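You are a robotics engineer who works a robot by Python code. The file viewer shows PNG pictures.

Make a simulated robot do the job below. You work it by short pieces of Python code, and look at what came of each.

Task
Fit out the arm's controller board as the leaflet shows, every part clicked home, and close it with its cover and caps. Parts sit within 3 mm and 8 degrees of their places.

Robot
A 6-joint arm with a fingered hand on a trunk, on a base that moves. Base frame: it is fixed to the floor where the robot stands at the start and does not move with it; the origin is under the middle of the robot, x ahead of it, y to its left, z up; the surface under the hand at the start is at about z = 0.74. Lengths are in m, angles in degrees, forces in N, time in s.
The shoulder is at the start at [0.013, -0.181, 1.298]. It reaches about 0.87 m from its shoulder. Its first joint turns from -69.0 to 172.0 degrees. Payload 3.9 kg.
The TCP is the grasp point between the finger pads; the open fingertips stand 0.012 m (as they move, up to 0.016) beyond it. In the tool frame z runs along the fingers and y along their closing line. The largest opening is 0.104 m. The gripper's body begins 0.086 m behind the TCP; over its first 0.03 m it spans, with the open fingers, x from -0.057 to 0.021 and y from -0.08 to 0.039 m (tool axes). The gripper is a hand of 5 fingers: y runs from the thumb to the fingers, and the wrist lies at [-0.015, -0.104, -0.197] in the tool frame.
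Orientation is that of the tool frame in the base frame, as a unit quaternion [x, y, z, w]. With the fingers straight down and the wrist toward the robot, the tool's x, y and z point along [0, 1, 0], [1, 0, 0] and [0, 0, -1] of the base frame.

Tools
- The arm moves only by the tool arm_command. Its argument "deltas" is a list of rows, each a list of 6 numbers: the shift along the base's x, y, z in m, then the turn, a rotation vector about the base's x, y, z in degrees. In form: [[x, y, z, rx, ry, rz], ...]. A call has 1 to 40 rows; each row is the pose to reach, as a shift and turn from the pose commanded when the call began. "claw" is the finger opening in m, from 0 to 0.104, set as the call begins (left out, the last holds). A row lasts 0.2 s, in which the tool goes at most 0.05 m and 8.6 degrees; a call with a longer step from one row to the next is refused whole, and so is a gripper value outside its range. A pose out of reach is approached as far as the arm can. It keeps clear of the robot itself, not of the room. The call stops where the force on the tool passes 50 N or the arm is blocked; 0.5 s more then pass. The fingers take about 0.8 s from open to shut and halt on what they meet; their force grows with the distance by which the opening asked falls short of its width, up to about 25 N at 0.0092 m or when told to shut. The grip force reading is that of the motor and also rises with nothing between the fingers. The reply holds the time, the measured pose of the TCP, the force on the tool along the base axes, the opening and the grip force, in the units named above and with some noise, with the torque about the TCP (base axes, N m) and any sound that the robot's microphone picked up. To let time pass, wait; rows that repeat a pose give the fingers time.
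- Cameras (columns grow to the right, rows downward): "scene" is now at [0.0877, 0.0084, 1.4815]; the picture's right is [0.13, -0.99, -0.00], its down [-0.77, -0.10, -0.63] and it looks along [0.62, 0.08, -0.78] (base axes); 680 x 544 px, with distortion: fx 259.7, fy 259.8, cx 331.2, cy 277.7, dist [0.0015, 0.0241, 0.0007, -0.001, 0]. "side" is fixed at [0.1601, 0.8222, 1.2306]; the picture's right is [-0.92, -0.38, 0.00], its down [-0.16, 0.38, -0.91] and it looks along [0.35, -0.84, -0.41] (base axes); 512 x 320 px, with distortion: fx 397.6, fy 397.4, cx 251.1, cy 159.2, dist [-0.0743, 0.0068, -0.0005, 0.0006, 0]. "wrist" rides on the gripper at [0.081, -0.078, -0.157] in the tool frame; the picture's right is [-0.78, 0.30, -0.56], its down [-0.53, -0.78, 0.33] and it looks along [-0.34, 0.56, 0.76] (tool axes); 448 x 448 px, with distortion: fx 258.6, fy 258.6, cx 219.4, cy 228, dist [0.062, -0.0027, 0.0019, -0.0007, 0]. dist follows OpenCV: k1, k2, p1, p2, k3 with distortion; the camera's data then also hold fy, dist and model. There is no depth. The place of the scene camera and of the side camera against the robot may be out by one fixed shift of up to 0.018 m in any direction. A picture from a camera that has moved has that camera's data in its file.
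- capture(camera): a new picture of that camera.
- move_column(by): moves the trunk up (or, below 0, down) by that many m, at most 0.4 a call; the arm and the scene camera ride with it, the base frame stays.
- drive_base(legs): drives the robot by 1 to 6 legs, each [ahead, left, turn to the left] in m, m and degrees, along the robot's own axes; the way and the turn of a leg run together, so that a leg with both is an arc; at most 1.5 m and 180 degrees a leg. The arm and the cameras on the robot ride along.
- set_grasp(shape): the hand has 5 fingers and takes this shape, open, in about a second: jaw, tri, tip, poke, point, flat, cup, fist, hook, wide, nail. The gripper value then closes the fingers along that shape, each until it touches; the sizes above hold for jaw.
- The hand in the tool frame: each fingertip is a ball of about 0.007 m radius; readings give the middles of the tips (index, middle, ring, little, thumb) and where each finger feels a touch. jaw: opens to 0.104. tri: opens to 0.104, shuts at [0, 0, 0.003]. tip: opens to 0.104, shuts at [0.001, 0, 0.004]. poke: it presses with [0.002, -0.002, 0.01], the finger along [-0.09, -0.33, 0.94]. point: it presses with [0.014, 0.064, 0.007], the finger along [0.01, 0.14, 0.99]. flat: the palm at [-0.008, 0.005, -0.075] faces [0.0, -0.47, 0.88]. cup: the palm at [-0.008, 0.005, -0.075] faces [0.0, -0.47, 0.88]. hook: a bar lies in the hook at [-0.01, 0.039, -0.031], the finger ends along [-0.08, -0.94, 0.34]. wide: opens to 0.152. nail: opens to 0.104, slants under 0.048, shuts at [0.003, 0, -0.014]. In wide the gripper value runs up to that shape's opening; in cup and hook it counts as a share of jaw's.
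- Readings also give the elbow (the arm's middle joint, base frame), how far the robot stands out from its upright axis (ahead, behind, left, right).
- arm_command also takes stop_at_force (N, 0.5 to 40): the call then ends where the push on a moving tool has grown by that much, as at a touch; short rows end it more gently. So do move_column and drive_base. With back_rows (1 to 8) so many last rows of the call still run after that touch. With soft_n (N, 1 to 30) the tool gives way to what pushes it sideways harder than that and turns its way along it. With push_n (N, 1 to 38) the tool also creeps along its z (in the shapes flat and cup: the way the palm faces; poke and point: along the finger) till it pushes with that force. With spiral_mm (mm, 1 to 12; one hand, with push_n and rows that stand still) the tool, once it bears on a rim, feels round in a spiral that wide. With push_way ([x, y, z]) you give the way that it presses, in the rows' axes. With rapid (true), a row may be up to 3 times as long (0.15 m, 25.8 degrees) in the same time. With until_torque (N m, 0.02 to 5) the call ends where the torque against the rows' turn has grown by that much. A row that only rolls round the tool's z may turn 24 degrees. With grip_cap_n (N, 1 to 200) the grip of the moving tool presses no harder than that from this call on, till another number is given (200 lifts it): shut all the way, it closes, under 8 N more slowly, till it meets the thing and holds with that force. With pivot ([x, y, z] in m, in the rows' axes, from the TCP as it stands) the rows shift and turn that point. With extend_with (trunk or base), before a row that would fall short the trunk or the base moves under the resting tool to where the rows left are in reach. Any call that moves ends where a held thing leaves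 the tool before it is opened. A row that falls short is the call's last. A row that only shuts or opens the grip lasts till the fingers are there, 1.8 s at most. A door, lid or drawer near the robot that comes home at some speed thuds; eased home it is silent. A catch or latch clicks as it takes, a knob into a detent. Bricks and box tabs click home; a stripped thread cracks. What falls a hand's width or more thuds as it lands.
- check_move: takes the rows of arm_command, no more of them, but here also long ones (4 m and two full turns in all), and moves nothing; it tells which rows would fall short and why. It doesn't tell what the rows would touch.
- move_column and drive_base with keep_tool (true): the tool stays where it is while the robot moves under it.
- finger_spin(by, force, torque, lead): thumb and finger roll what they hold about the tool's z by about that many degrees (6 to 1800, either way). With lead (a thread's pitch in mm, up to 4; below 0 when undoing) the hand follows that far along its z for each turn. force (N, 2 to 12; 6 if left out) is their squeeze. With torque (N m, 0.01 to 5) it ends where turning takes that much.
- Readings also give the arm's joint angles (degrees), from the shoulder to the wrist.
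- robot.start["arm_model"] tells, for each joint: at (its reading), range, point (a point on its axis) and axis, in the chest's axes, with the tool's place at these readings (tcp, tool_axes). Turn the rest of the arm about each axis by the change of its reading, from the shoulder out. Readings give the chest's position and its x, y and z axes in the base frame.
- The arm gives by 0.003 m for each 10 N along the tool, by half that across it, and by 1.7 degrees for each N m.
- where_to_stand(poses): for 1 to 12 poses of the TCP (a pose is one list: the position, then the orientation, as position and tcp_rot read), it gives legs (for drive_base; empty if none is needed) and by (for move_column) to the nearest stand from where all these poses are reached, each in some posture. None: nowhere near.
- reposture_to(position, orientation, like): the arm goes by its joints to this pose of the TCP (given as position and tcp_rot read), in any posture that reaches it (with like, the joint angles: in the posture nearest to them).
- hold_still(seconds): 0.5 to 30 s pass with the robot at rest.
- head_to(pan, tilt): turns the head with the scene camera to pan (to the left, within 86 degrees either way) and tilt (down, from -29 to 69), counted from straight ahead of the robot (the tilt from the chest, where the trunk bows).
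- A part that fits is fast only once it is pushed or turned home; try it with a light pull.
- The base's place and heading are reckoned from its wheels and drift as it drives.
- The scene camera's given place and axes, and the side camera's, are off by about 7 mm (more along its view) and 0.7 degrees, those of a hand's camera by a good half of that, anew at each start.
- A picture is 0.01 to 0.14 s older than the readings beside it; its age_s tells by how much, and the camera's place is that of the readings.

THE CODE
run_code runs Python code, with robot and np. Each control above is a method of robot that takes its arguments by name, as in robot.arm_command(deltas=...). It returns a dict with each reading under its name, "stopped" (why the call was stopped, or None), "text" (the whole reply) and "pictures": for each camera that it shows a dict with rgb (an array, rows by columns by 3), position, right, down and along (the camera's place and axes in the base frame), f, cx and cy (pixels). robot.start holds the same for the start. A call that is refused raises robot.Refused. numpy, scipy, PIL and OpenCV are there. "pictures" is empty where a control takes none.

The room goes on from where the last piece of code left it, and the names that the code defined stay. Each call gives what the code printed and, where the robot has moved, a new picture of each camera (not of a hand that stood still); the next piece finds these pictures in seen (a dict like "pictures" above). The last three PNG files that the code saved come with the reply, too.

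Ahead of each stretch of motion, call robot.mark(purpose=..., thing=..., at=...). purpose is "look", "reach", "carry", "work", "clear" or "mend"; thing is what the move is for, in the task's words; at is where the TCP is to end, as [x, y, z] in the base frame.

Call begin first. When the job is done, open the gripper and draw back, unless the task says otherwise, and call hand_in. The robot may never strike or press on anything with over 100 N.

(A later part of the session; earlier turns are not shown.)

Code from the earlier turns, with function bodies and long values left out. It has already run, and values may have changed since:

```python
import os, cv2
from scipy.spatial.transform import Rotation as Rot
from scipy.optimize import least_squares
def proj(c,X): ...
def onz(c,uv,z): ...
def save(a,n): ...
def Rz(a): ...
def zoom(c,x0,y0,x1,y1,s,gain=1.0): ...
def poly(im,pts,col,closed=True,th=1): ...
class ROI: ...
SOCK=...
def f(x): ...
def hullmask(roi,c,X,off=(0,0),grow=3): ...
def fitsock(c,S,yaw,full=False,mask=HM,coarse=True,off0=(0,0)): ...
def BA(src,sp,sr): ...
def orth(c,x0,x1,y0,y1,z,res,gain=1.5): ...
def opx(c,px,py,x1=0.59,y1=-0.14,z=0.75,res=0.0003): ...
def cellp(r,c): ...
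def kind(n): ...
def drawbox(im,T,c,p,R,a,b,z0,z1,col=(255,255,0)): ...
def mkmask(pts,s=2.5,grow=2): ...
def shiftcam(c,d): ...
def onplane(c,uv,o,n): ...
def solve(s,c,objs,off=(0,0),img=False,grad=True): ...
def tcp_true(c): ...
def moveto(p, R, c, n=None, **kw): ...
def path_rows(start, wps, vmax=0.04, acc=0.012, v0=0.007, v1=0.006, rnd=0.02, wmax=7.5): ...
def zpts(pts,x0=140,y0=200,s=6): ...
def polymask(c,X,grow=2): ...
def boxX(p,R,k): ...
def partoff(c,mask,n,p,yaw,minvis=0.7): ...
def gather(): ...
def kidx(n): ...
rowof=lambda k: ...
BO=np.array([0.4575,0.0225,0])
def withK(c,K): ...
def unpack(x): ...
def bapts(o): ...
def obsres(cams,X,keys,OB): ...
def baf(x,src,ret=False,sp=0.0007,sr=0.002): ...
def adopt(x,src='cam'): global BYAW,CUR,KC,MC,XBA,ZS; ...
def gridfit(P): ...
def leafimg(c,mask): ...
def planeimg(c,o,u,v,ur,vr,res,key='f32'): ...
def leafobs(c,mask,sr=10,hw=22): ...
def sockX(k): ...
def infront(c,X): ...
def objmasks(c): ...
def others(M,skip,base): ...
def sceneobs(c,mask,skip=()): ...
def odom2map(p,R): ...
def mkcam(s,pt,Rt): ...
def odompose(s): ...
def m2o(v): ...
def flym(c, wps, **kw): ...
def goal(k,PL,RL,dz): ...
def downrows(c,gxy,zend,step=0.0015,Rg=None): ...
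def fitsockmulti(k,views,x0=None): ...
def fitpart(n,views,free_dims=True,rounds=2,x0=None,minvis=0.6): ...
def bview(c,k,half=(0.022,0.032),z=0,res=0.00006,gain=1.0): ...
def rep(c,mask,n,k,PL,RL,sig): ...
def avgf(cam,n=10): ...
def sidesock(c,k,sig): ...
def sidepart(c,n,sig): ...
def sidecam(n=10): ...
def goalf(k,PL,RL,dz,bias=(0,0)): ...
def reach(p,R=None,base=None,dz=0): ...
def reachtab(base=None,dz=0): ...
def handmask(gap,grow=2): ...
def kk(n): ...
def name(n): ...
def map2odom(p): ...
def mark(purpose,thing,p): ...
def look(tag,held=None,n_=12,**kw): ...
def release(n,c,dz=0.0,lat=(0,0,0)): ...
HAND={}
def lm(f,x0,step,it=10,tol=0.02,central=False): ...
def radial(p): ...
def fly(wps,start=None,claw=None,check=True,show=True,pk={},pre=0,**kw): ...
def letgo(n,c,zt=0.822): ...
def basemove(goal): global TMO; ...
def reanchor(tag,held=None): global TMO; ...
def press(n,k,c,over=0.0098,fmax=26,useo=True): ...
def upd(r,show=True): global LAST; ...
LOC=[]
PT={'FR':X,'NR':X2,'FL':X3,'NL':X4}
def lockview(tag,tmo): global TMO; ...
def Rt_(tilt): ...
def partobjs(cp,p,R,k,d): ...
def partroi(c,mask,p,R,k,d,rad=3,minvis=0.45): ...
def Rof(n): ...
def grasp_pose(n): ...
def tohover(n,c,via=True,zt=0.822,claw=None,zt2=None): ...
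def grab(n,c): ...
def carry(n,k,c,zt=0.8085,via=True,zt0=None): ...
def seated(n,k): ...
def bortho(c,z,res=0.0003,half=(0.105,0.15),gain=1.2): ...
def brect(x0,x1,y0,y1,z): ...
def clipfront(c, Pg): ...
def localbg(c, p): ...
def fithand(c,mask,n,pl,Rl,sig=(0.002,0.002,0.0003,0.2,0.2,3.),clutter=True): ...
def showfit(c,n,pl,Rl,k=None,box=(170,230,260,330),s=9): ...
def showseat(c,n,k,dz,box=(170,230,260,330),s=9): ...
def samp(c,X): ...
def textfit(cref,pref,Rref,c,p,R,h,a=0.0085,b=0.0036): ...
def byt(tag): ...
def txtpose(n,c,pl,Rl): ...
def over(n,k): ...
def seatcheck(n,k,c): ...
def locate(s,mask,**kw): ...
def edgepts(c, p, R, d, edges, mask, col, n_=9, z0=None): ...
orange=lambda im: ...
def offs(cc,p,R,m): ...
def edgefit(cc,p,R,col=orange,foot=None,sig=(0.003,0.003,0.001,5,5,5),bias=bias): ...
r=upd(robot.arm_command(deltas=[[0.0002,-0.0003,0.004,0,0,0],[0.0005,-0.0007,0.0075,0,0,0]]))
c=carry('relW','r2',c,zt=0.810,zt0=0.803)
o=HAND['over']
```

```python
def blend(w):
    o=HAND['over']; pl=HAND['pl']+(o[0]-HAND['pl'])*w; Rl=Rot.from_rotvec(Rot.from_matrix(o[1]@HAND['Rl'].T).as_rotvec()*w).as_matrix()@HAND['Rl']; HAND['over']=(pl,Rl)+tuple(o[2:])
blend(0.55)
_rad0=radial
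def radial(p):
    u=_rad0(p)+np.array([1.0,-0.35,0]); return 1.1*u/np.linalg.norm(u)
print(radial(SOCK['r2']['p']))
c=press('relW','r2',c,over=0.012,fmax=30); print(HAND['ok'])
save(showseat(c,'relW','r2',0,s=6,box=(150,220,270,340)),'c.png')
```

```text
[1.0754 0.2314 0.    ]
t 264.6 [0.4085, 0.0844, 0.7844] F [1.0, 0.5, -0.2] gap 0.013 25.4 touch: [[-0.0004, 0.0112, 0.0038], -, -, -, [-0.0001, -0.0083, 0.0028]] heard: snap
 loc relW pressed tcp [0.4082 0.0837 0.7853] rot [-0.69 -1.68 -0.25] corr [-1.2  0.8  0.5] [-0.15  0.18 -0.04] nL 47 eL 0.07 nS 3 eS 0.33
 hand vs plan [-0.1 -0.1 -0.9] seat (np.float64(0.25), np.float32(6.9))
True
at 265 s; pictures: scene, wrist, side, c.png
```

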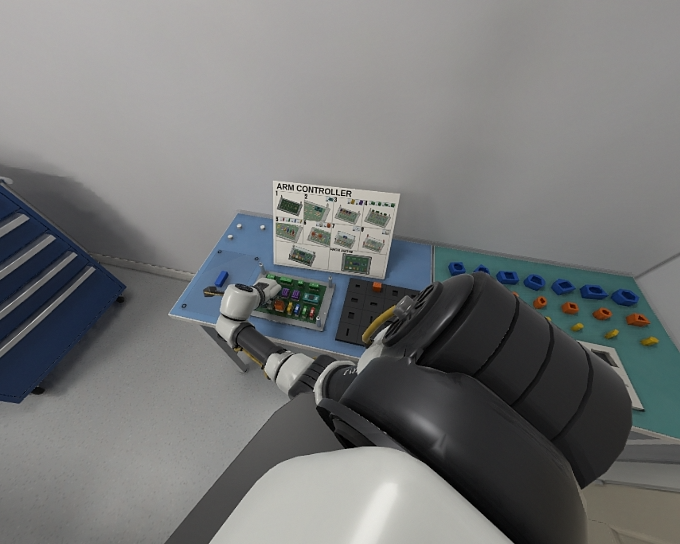

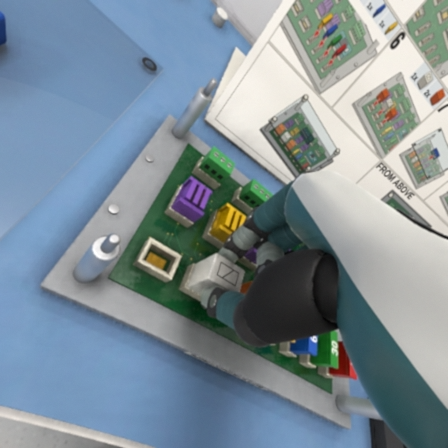

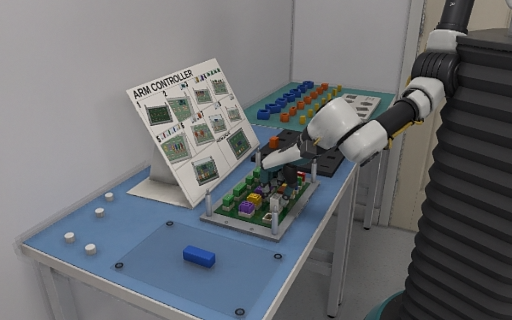

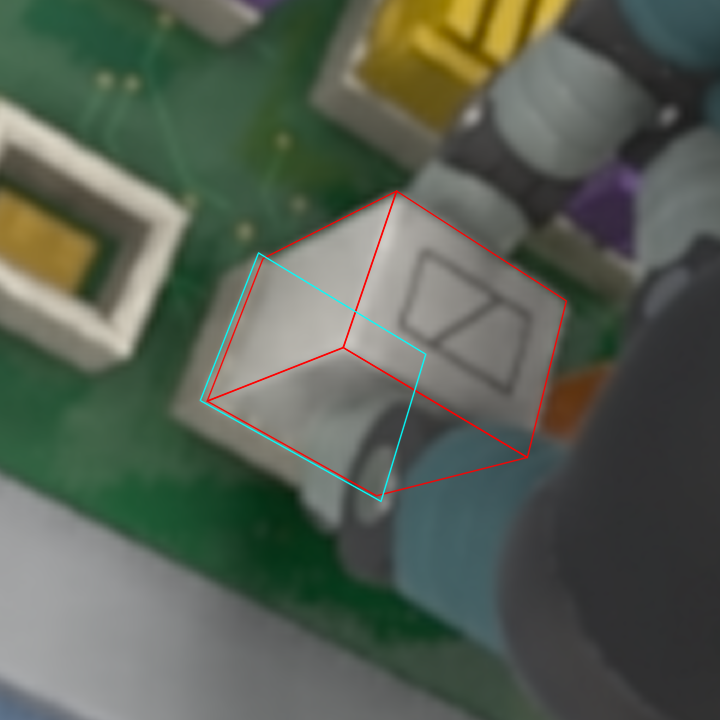

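```python
letgo('relW',c); c=tohover('relO1',c,via=True,zt=0.824,zt2=0.820)
```

```text
t 269.6 [0.5236, -0.2691, 0.8053] F [-0.3, -0.6, -0.6] gap 0.0313 0.1
 loc relO1 hover tcp [ 0.5234 -0.2688  0.8048] rot [-0.1  -0.2  -0.25] corr [-1.8  1.7 -0.5] [-0.12  0.05 -0.02] nL 24 eL 0.07 nS 1 eS 0.33
 to go [  1.7   0.5 -27.7]
at 270 s; pictures: scene, wrist, side
```

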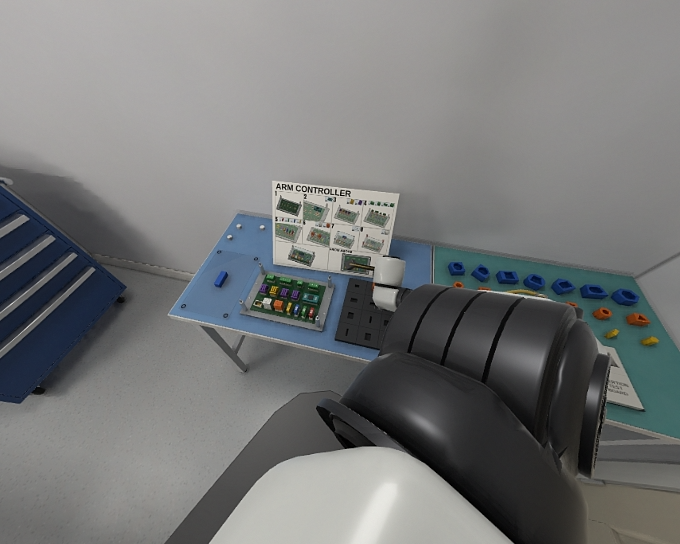

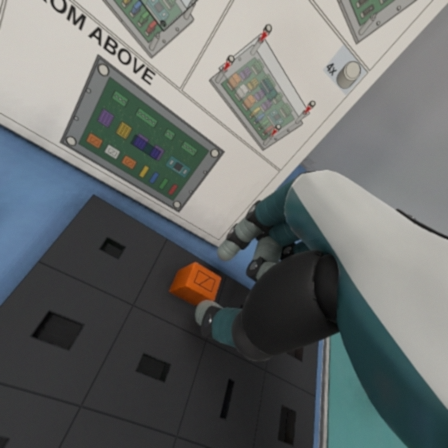

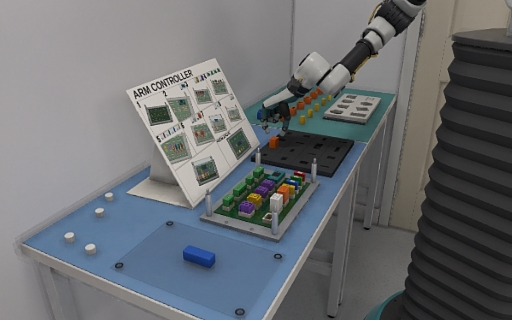

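```python
c=grab('relO1',c); save(showfit(c,'relO1',HAND['pl'],HAND['Rl'],s=6,box=(160,220,270,340)),'b.png')
(P_,R_),x,e=edgefit(c,c['pt']+c['Rt']@HAND['pl0'],c['Rt']@HAND['Rl0'],sig=(0.003,0.003,0.0001,3,3,5)); print(np.round(x*[1e3,1e3,1e3,1,1,1],2),round(e,2))
```

```text
part off grid [-0.1 -0.2] -5.7 4.0
t 272.4 [0.5265, -0.2677, 0.7768] F [-0.3, 1.0, 0.4] gap 0.0126 24.8 mean force: [0.21, 0.07, -0.11] touch: [[0.0006, 0.0079, 0.0042], -, -, -, [-0.0002, -0.0114, 0.0027]]
 loc relO1 closed tcp [ 0.5255 -0.2683  0.7772] rot [-0.07 -0.19  0.35] corr [-1.8  1.5  1. ] [-0.13 -0.08 -0.05] nL 18 eL 0.13 nS 0 eS None
 in hand by grid [ 0.2 -0.7 21.1] fit [-0.17 -0.26  0.    0.    0.    2.11] 4.1
[-0.32 -0.46  0.02  1.01 -0.19  3.13] 0.19
at 272 s; pictures: scene, wrist, side, a.png, b.png
```

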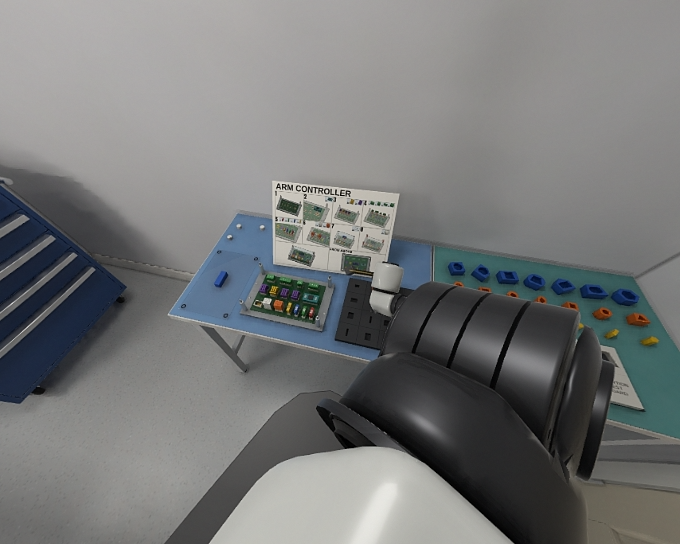

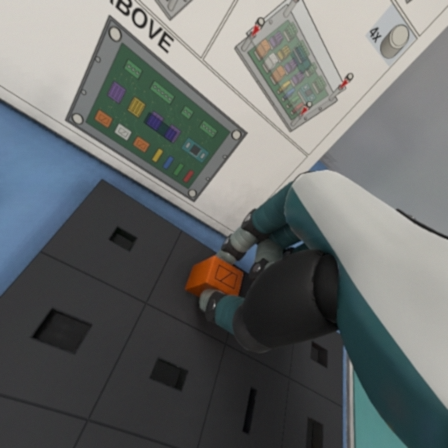

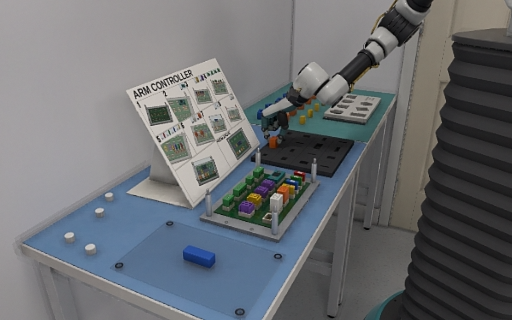

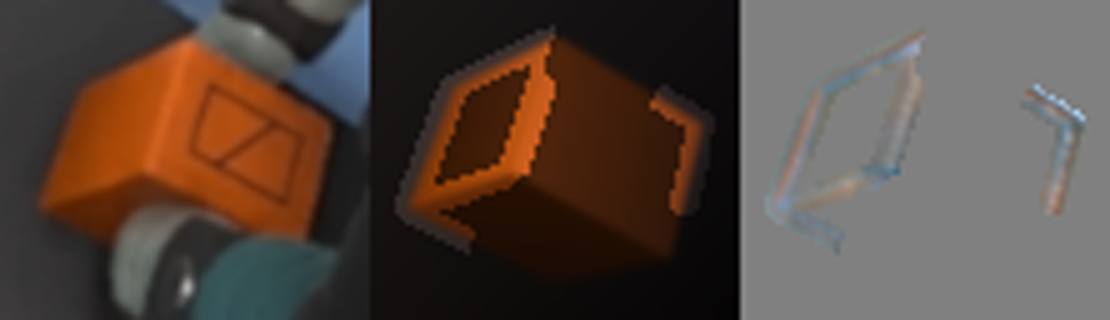

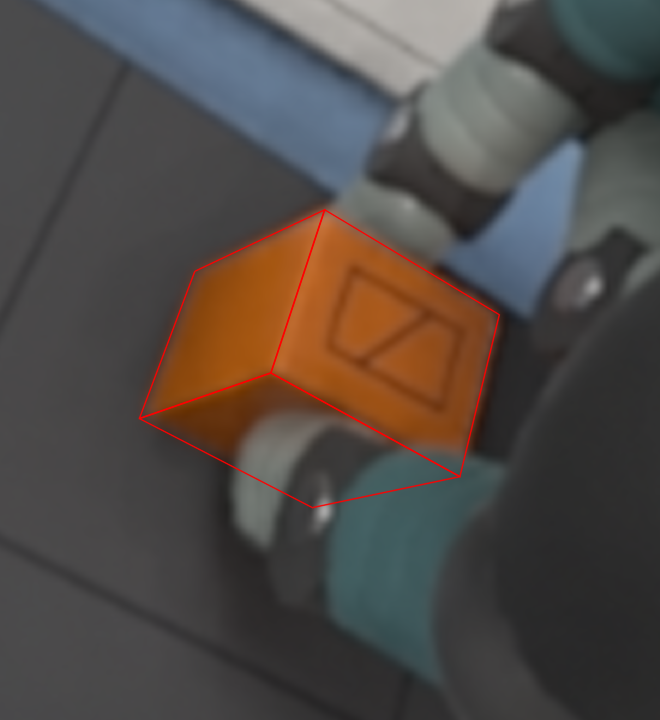

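```python
c=carry('relO1','r1',c,zt=0.810,zt0=0.800); o=HAND['over']; save(showfit(c,'relO1',o[0],o[1],'r1',s=6,box=(150,220,270,340)),'a.png')
print(np.round(Rz(-BYAW)@(c['pt']+c['Rt']@HAND['pl']+[0,0,-0.006]-SOCK['r1']['p'])*1000,2))
(P_,R_),x,e=edgefit(c,c['pt']+c['Rt']@HAND['pl'],c['Rt']@HAND['Rl'],sig=(0.003,0.003,0.0001,2,2,5)); print(np.round(x*[1e3,1e3,1e3,1,1,1],2),round(e,2),np.round(Rz(-BYAW)@(P_+R_@[0,0,-0.006]-SOCK['r1']['p'])*1000,2),np.round(np.degrees(Rot.from_matrix(Rz(-BYAW)@R_).as_rotvec()),2))
```

```text
t 276.8 [0.415, 0.1222, 0.7995] F [0.6, -0.2, -1.2] gap 0.0123 25.5 touch: [[0.0006, 0.009, 0.0035], -, -, -, [-0.0003, -0.0115, 0.0026]]
 loc relO1 over tcp [0.4148 0.1207 0.7994] rot [ 0.17  0.34 -1.88] corr [-0.3  0.5 -0.3] [-0.06  0.05 -0.12] nL 42 eL 0.06 nS 2 eS 0.35
  hand fit [ 0.02 -0.42  0.    1.52  0.58 -0.97] 4.32 | foot-socket [-0.1   0.37  8.04] [ 1.66  1.28 -1.16]
[0.2  0.14 8.01]
[-0.38 -0.39  0.02  0.24  0.08 -0.21] 0.31 [-0.25 -0.16  8.04] [ 0.42  0.66 -0.41]
at 277 s; pictures: scene, wrist, side, b.png, a.png
```

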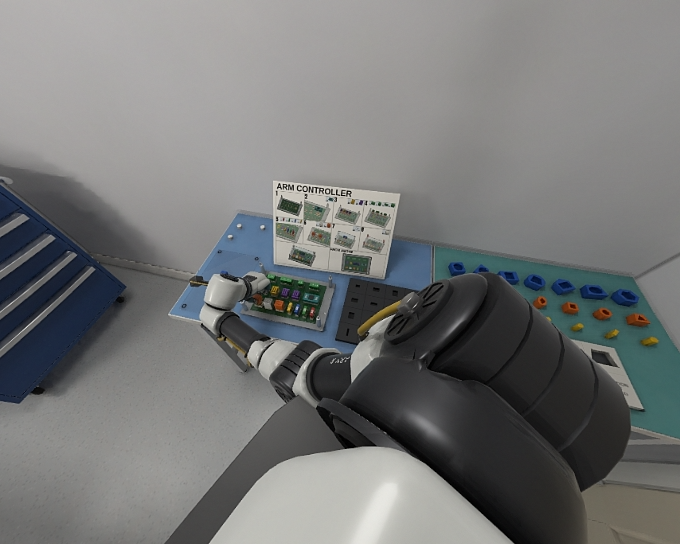

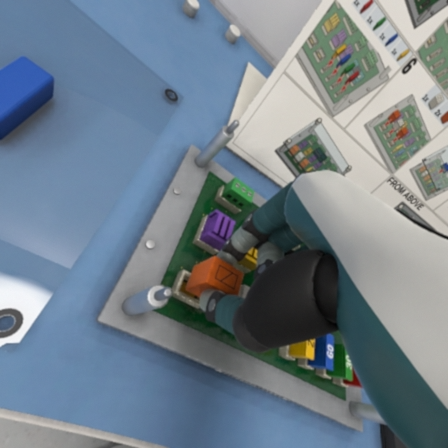

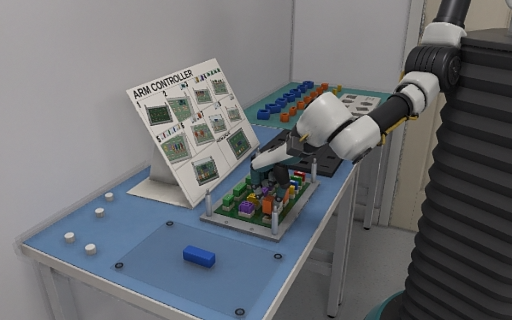

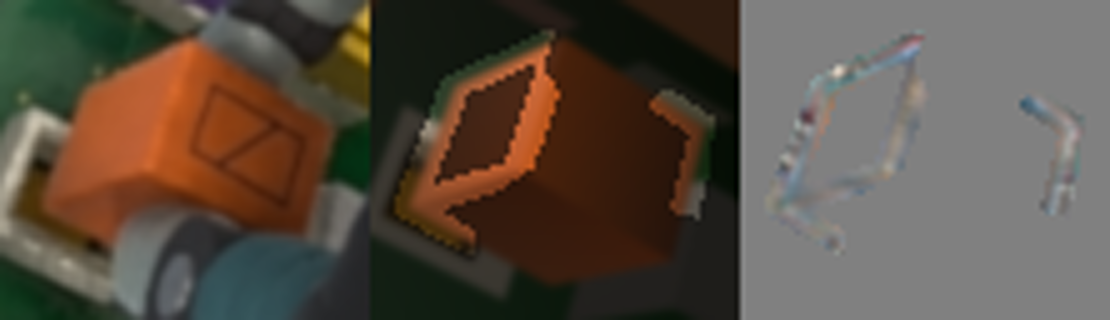

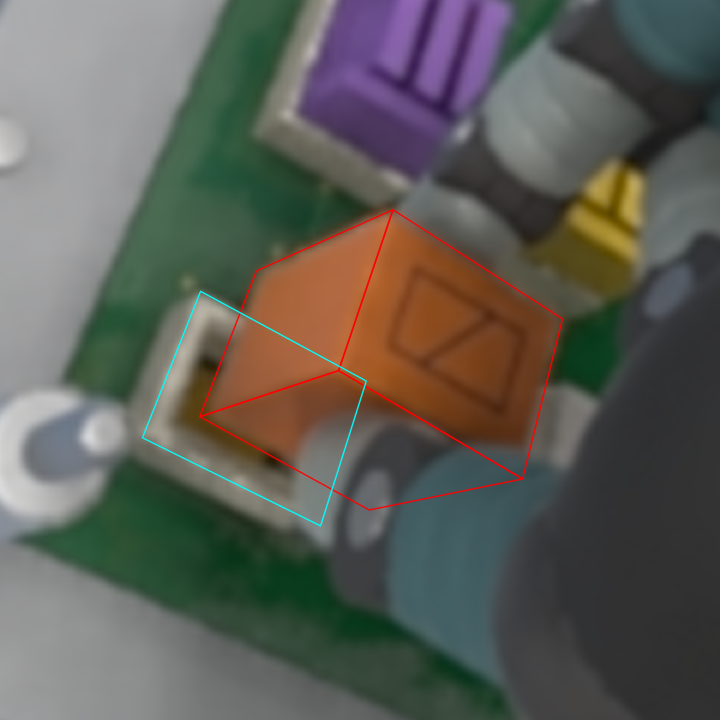

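```python
blend(0.4)
c=press('relO1','r1',c,over=0.012,fmax=30); print(HAND['ok'])
save(showseat(c,'relO1','r1',0,s=6,box=(150,220,270,340)),'c.png')
```

```text
t 280.8 [0.4148, 0.1219, 0.7828] F [-1.7, 1.9, 1.6] gap 0.0124 24.9 touch: [[0.0013, 0.0093, 0.0032], -, -, -, [0.0017, -0.0113, 0.0034]] heard: snap
 loc relO1 pressed tcp [0.4148 0.1205 0.784 ] rot [-0.9  -0.6  -1.29] corr [-0.3  0.9  0.8] [-0.15  0.05 -0.05] nL 37 eL 0.05 nS 2 eS 0.48
 hand vs plan [ 0.3  0.1 -1.3] seat (np.float64(-0.17), np.float32(6.5))
True
at 281 s; pictures: scene, wrist, side, c.png
```

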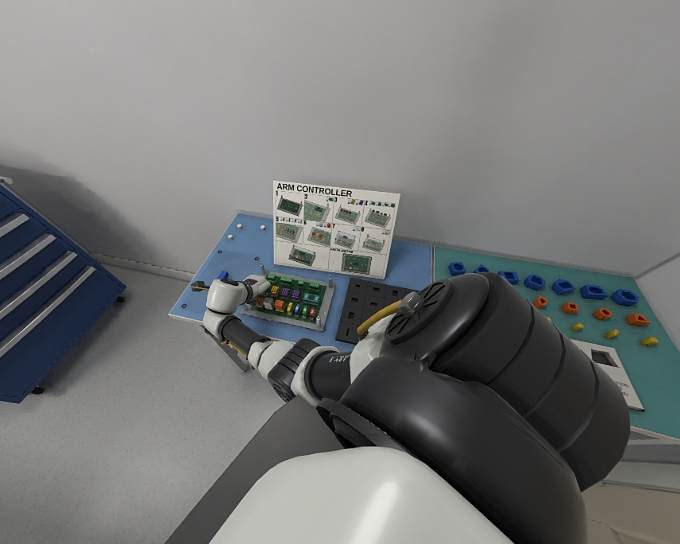

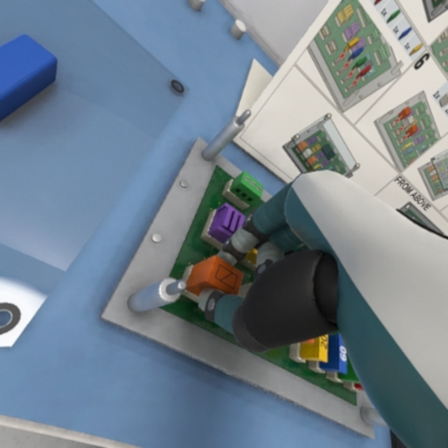

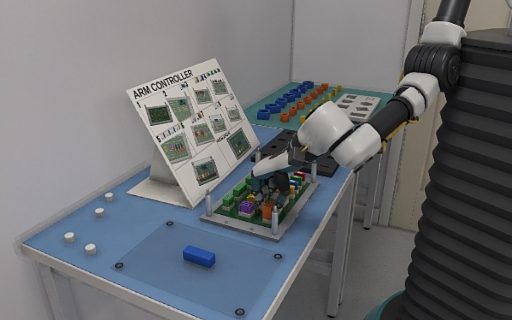

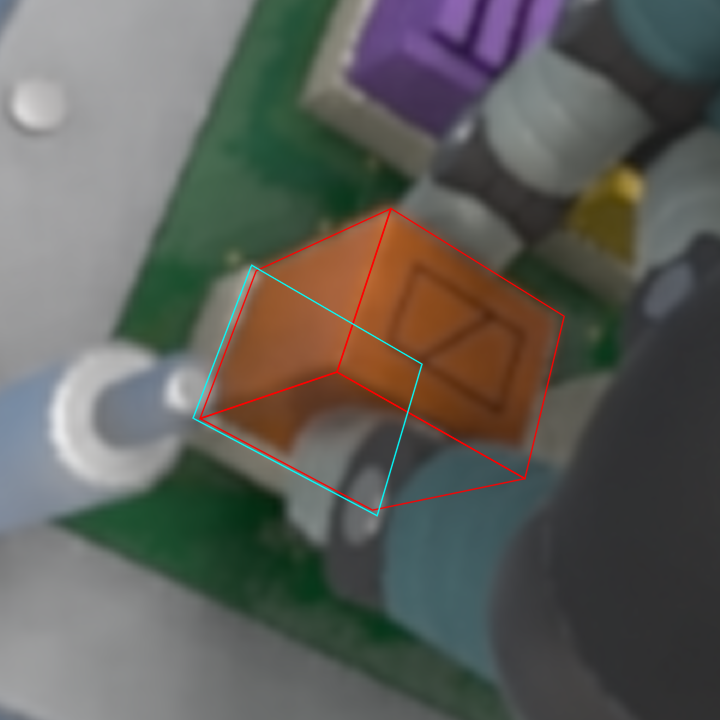

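```python
print(PT)
print([x['tag'] for x in LOC])
def tiles(items,half,s,cols,gain=1.2,draw=None):
    T_=[]
    for cc,X in items:
        u=proj(cc,X); im,T=zoom(cc,u[0]-half,u[1]-half,u[0]+half,u[1]+half,s,gain); im=cv2.resize(im,(int(2*half*s),int(2*half*s)))
        if draw: draw(im,T,cc,X)
        cv2.putText(im,str(cc.get('tag','')),(3,14),0,0.5,(255,0,0),1); T_.append(im)
    while len(T_)%cols: T_.append(np.zeros_like(T_[0]))
    return np.vstack([np.hstack(T_[i:i+cols]) for i in range(0,len(T_),cols)])
P3={k:np.r_[np.array(v)[:2],0.812] for k,v in PT.items()}
it=[(byt(t),P3[k]) for t,k in [('relO2 over','NL'),('relO2 load','NL'),('relW pressed','NL'),('relO1 over','NL'),('fusY closed','NR'),('fusY over','NR'),('fusB over','NR'),('relO2 over','NR'),('relW hover','FR'),('relW closed','FR'),('fusY closed','FR'),('fusR pressed','FR'),('relO2 over','FL'),('relW over','FL'),('relO1 pressed','FL'),('fusY over','FL')]]
save(tiles(it,32,6,4),'a.png')
```

```text
{'FR': array([ 0.5174, -0.1065,  0.8176]), 'NR': array([ 0.3635, -0.0893,  0.8202]), 'FL': array([0.5442, 0.1436, 0.817 ]), 'NL': array([0.3888, 0.159 , 0.8159])}
['drvP2 hover', 'drvP2 closed', 'drvP2 over', 'drvP2 pressed', 't3 hover', 't3 closed', 't3 over', 't3 pressed', 't5 hover', 't5 closed', 't5 over', 't5 pressed', 't2 hover', 't2 closed', 't2 over', 't2 pressed', 't4 hover', 't4 closed', 't4 over', 't4 pressed', 'fusY hover', 'fusY closed', 'fusY over', 'fusY pressed', 'fusB hover', 'fusB closed', 'fusB over', 'fusB pressed', 'fusG hover', 'fusG closed', 'fusG over', 'fusG pressed', 'fusR hover', 'fusR closed', 'fusR over', 'fusR pressed', 'relO2 hover', 'relO2 closed', 'relO2 over', 'relO2 pressed', 'relO2 load', 'relO2 eased', 'relW hover', 'relW closed', 'relW over', 'relW pressed', 'relO1 hover',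 'relO1 closed', 'relO1 over', 'relO1 pressed']
at 281 s; pictures: a.png
```

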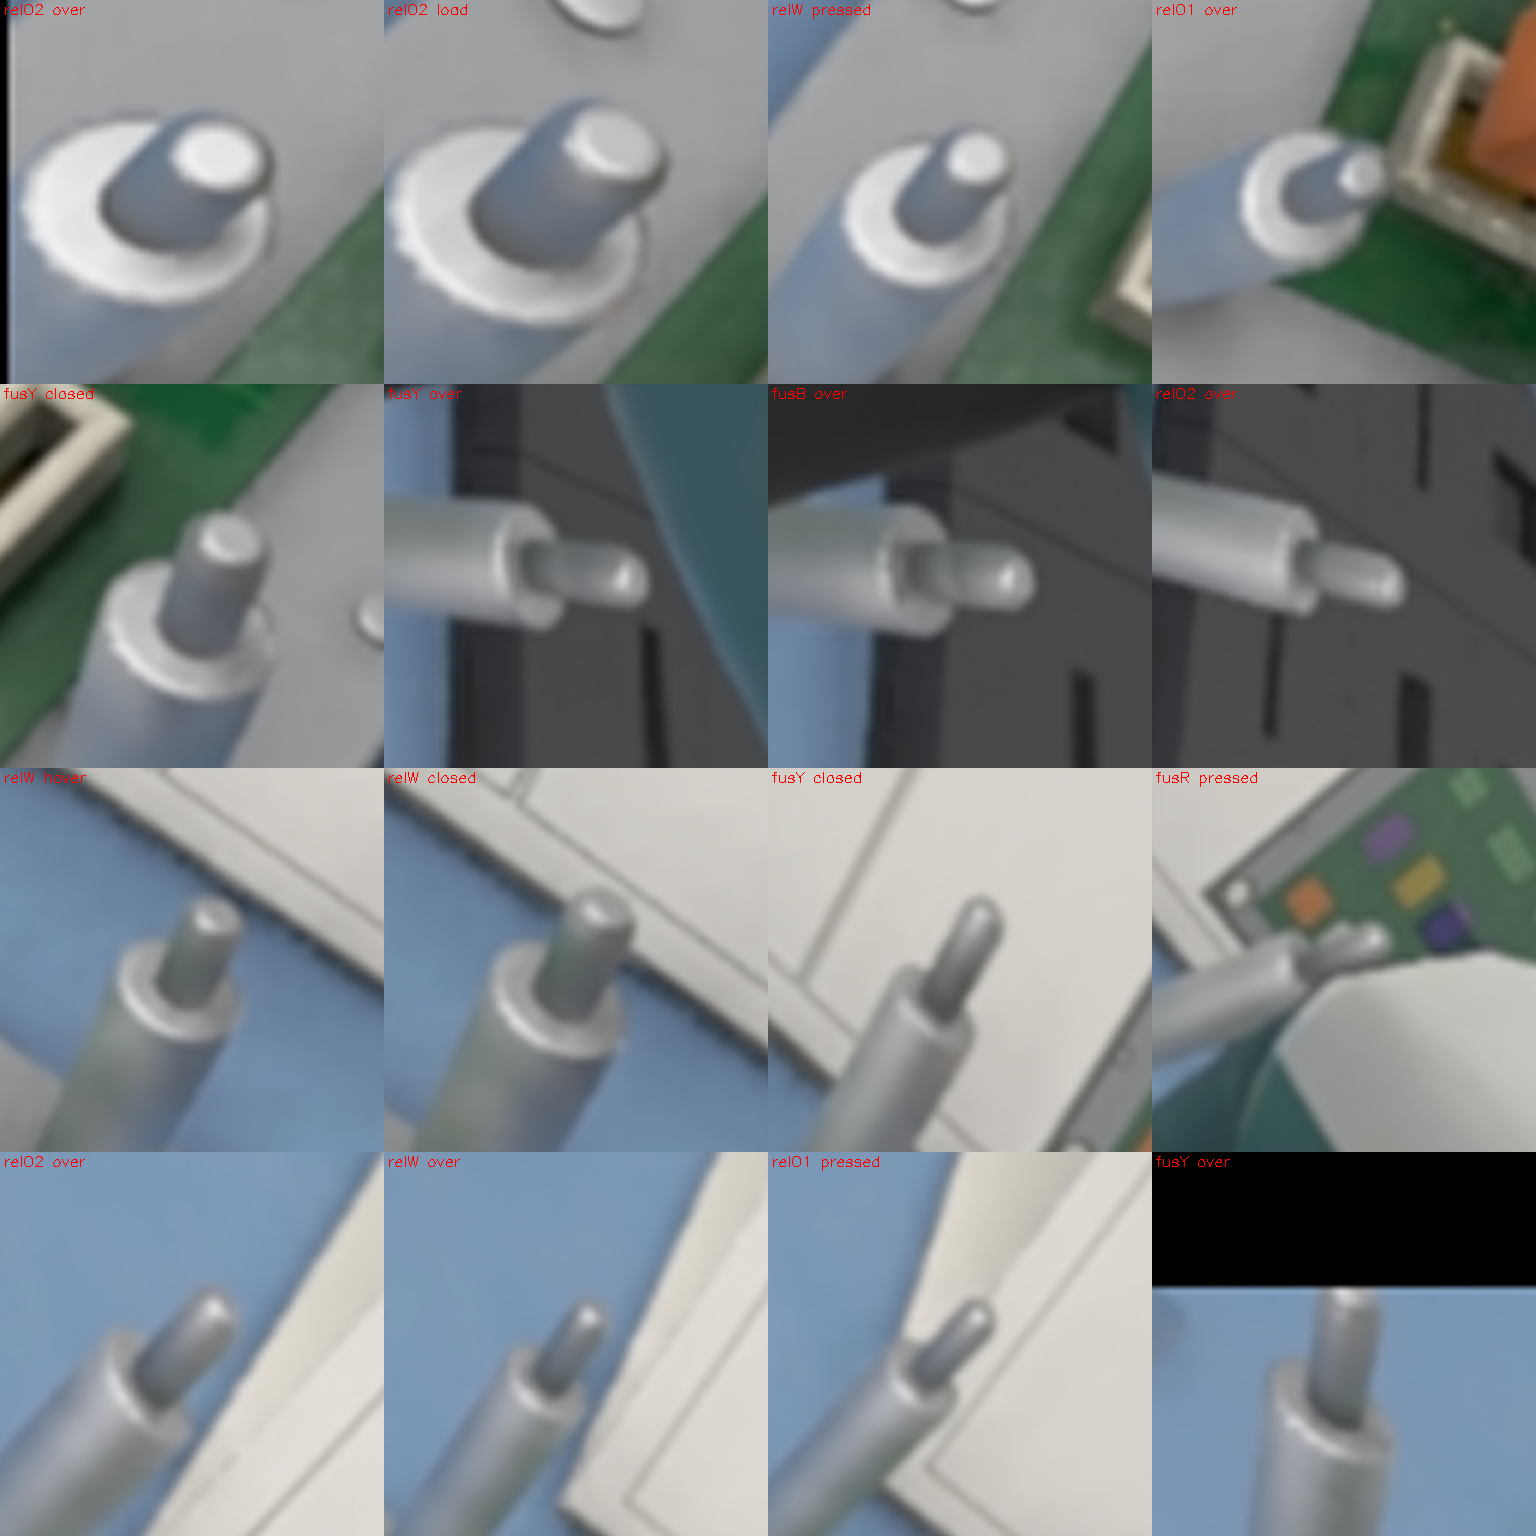

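```python
pk={0:((217,158),(146,211)),1:((616,146),(521,226)),2:((977,158),(927,215)),3:((1362,176),(1309,197)),4:((229,538),(189,631)),5:((632,579),(528,567)),6:((1017,579),(915,571)),7:((1394,584),(1297,560)),8:((213,914),(179,989)),9:((602,906),(558,1000)),10:((983,908),(934,1007)),12:((216,1302),(148,1385)),13:((591,1311),(546,1382)),14:((979,1307),(925,1373))}
KS=['NL','NR','FR','FL']; obs=[]
for i,(a,b) in pk.items():
    cc,X=it[i]; u=proj(cc,X); o_=np.array([(i%4)*384,(i//4)*384])
    obs.append((i//4,cc,u-32+(np.array(a)-o_)/6,u-32+(np.array(b)-o_)/6))
def f(x): return np.concatenate([np.r_[proj(cc,np.r_[x[2*j:2*j+2],x[8]])-a,proj(cc,np.r_[x[2*j:2*j+2],x[9]])-b] for j,cc,a,b in obs])
s_=least_squares(f,np.r_[np.concatenate([P3[k][:2] for k in KS]),0.818,0.805],x_scale=1e-3); x=s_.x
print(np.round(x,4),np.round(np.abs(f(x)).reshape(-1,4).max(1),2))
PP={k:x[2*j:2*j+2] for j,k in enumerate(KS)}; ZTIP,ZSH=x[8:]
for k in KS: print(k,np.round(Rz(-BYAW)[:2,:2]@(PP[k]-BO[:2])*1000,2))
def circ(p,r,R=np.eye(3),n=32): t=np.linspace(0,2*np.pi,n,endpoint=False); return np.asarray(p)+np.stack([r*np.cos(t),r*np.sin(t),0*t],1)@R.T
def dr(im,T,cc,X):
    k=min(KS,key=lambda k:np.linalg.norm(PP[k]-X[:2]))
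    for r_,z in ((0.006,ZSH),(0.003,ZSH),(0.0018,ZTIP)): poly(im,T(proj(cc,circ(np.r_[PP[k],z],r_))),(255,0,0))
save(tiles(it,32,6,4,draw=dr),'a.png')
```

```text
[ 0.3891  0.1595  0.3639 -0.0906  0.5188 -0.1064  0.5438  0.1444  0.8181  0.8046] [0.88 0.94 0.38 0.78 0.45 0.19 0.48 0.4  0.35 0.32 0.72 0.88 0.39 0.85]
NL [-81.82 129.45]
NR [ -81.77 -121.95]
FR [  74.   -122.04]
FL [ 73.56 129.95]
at 281 s; pictures: a.png
```

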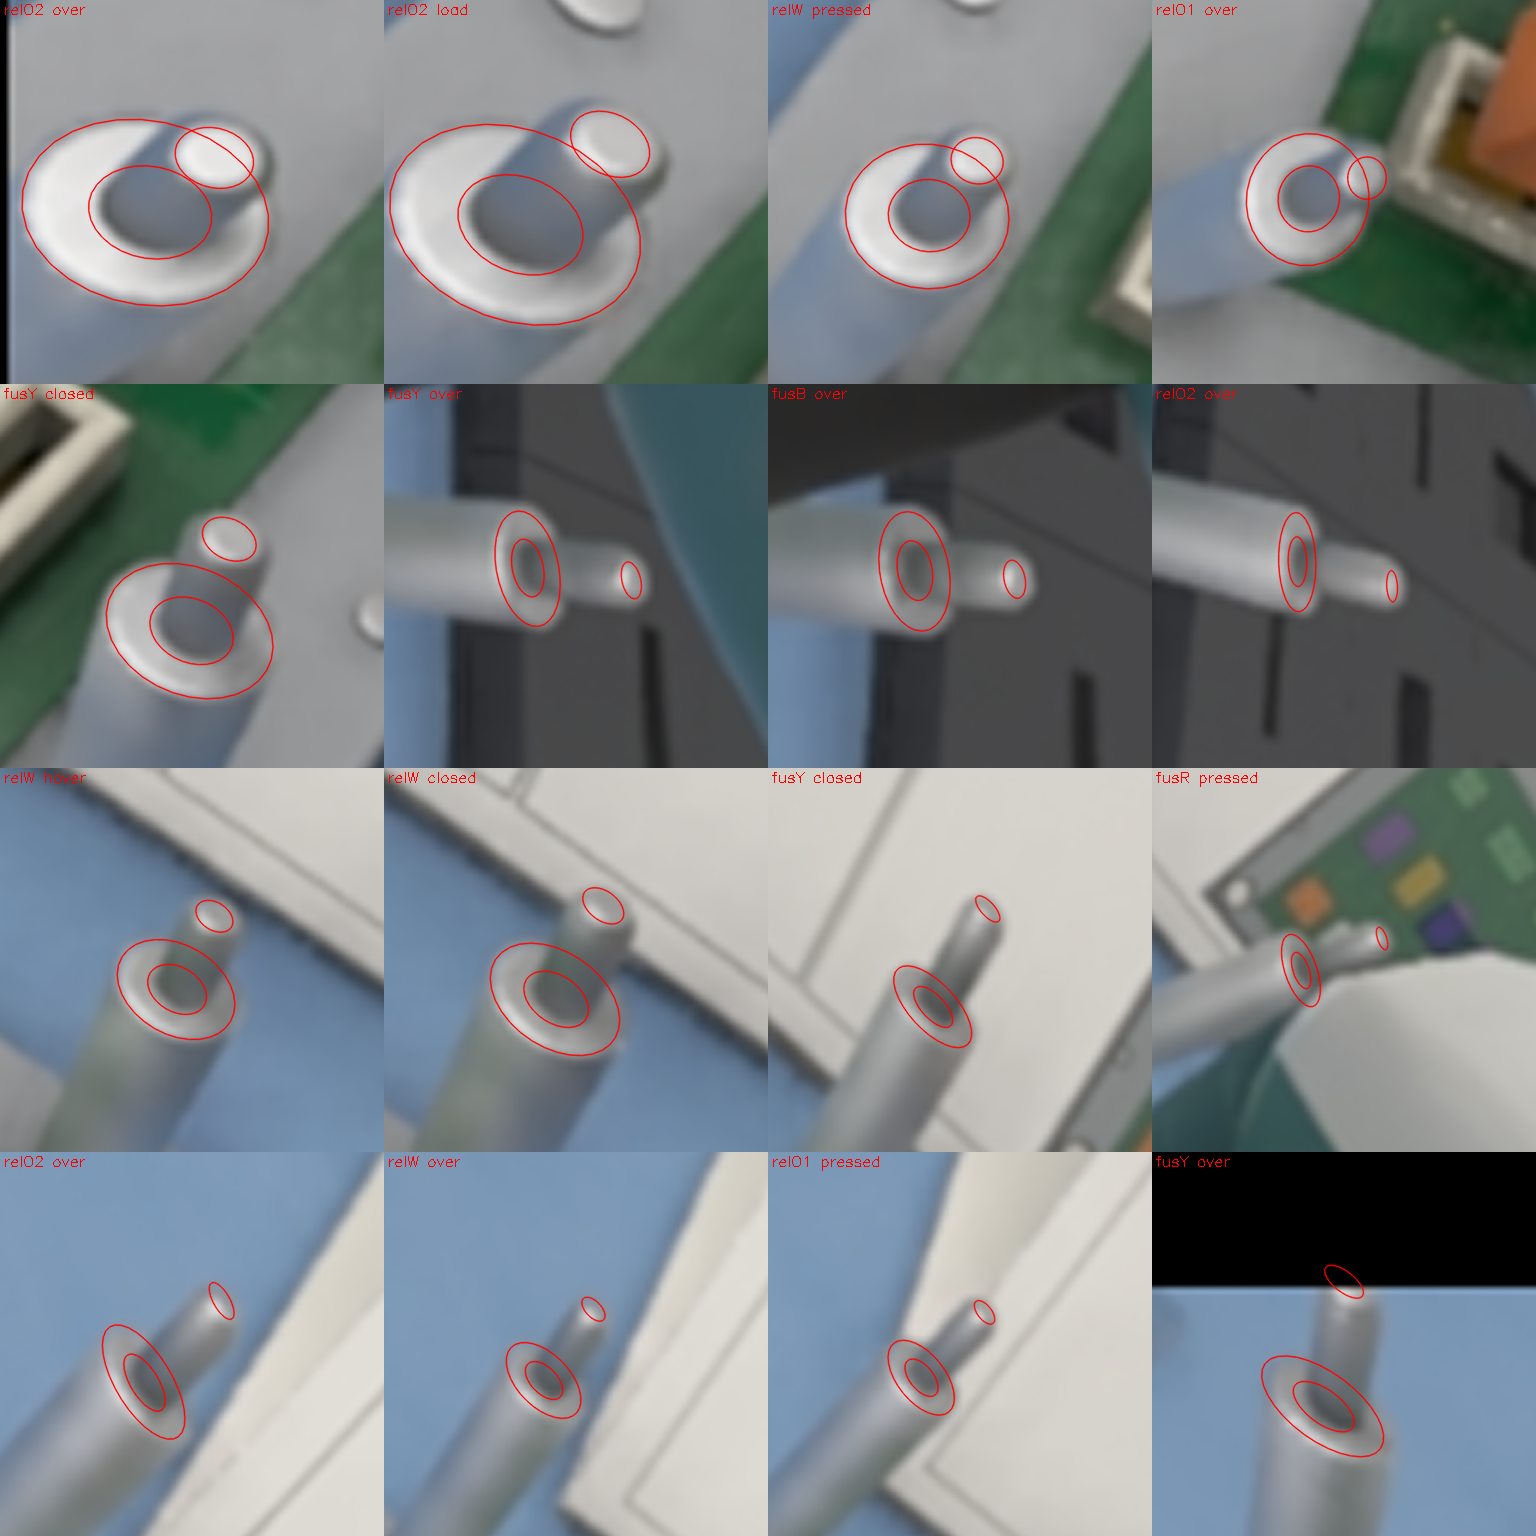

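```python
PC=np.r_[np.mean([PP[k] for k in KS],0),ZSH]; print(PC)
sc=sidecam(); im,T=zoom(sc,30,170,320,320,5,1.2); save(im,'a.png')
im,T=zoom(byt('relO1 over'),0,0,270,370,4,1.1); save(im,'b.png')
sn=avgf('scene',12); im,T=zoom(sn,160,200,340,340,7,1.1); save(im,'c.png')
```

```text
[0.4539 0.0267 0.8046]
at 281 s; pictures: a.png, b.png, c.png
```

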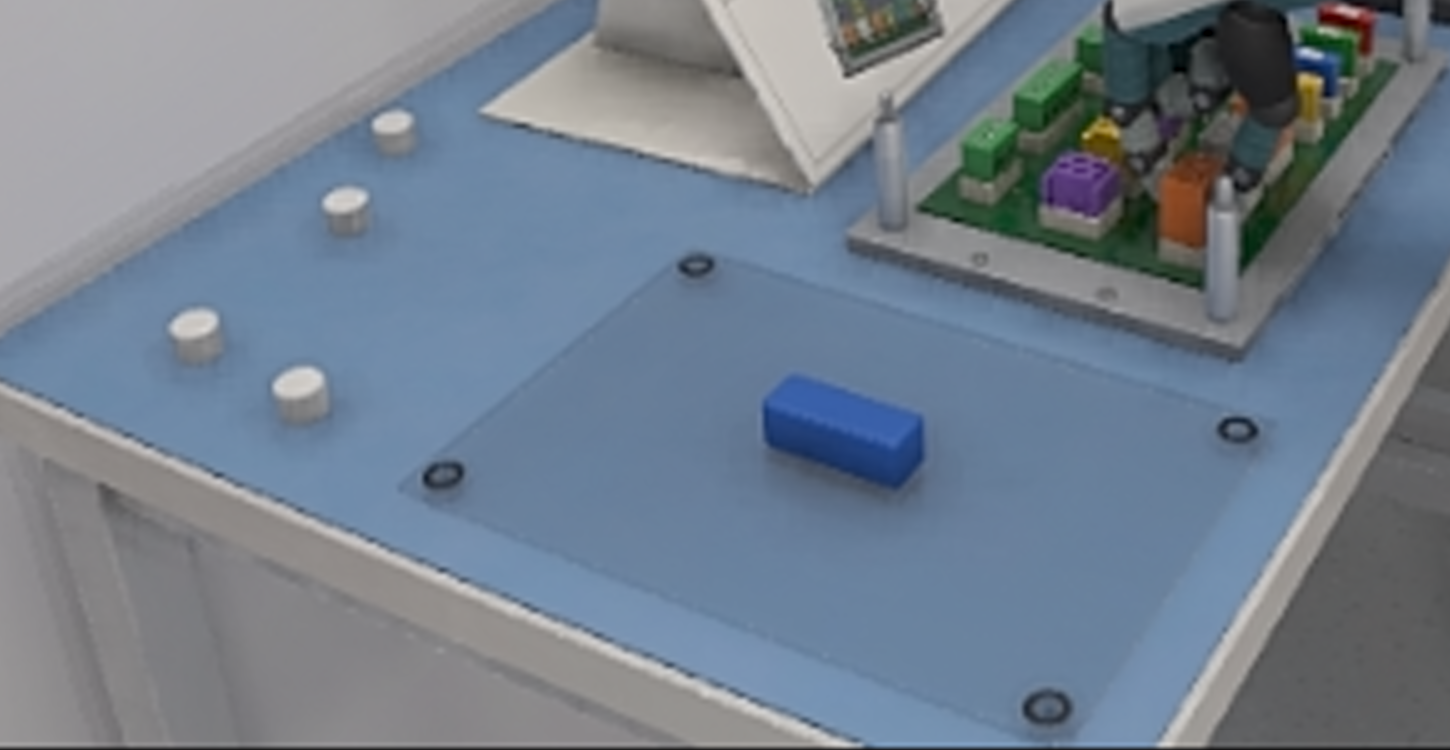

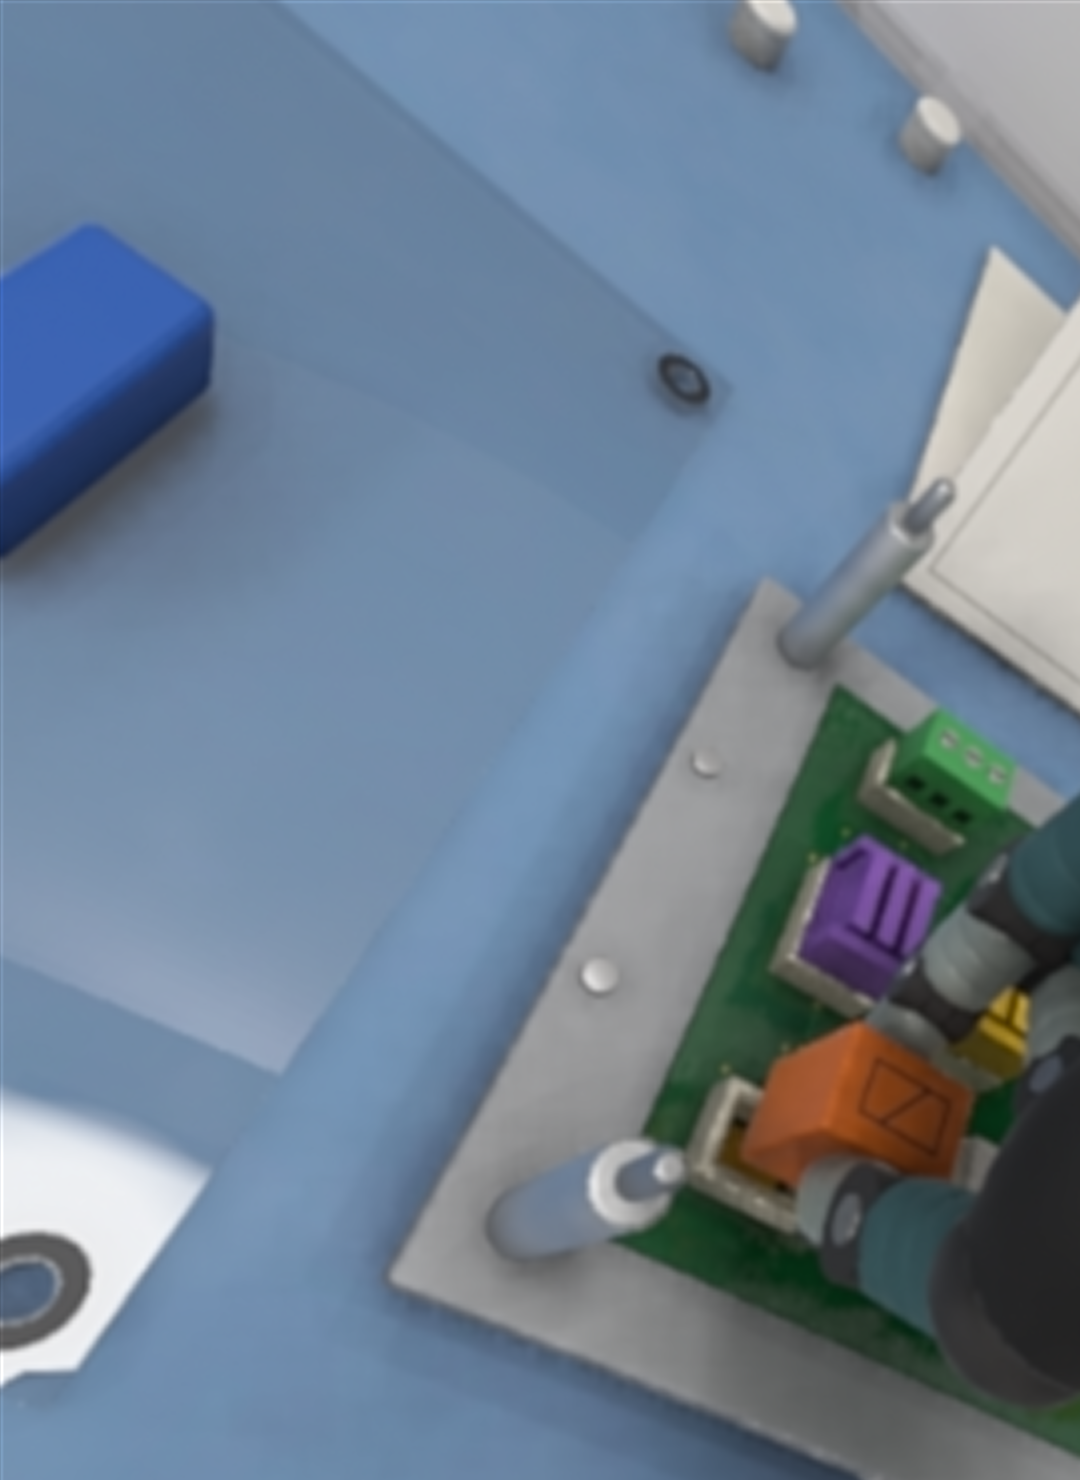

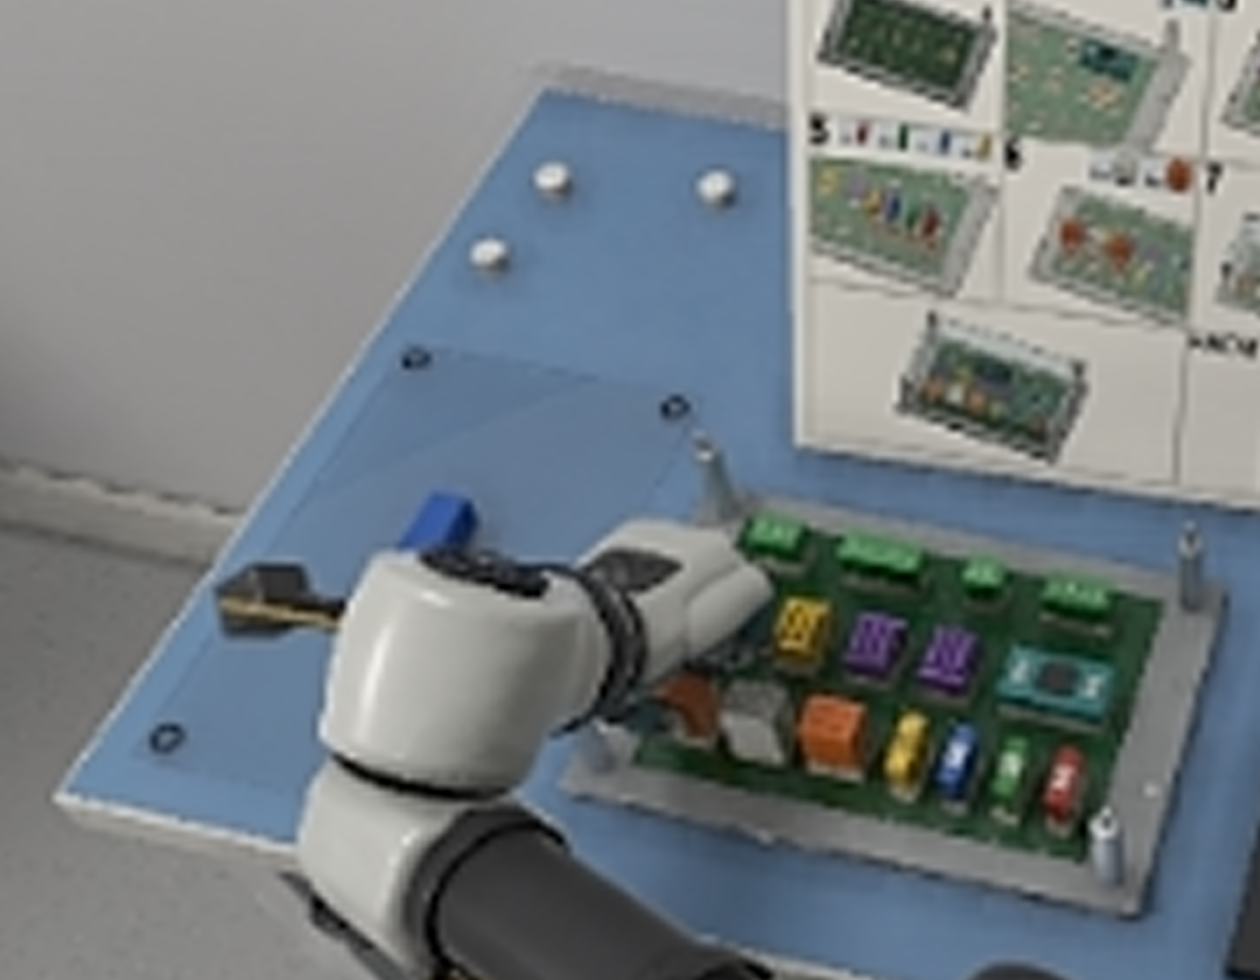

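```python
from scipy.special import erf
ZC=0.7435
for nm,u in dict(A=(696,265),B=(1237,429),C=(1047,707),D=(443,474)).items(): print(nm,np.round(onz(sc,np.array(u)/5+[30,170],ZC),4))
for nm,u in dict(A=(684,379),B=(22,1290)).items(): print(nm,np.round(onz(byt('relO1 over'),np.array(u)/4,ZC),4))
for nm,u in dict(c1=(393,120),c2=(346,199),c3=(195,322),c4=(300,381)).items(): print(nm,np.round(onz(sc,np.array(u)/5+[30,170],0.755),4))
for nm,u in dict(c1=(937,118),c2=(771,18)).items(): print(nm,np.round(onz(byt('relO1 over'),np.array(u)/4,0.755),4))
save(np.hstack([orth(byt('relO1 over'),0.30,0.82,0.13,0.42,ZC,0.0005,1.1),orth(sc,0.30,0.82,0.13,0.42,ZC,0.0005,1.1)]),'a.png')
```

```text
A [0.6171 0.192  0.7435]
B [0.3641 0.2169 0.7435]
C [0.3798 0.3737 0.7435]
D [0.633  0.3482 0.7435]
A [0.6171 0.1957 0.7435]
B [0.363  0.2213 0.7435]
c1 [0.8099 0.1509 0.755 ]
c2 [0.783  0.2179 0.755 ]
c3 [0.7778 0.3183 0.755 ]
c4 [0.71   0.3339 0.755 ]
c1 [0.8078 0.1543 0.755 ]
c2 [0.7762 0.2177 0.755 ]
at 281 s; pictures: a.png
```

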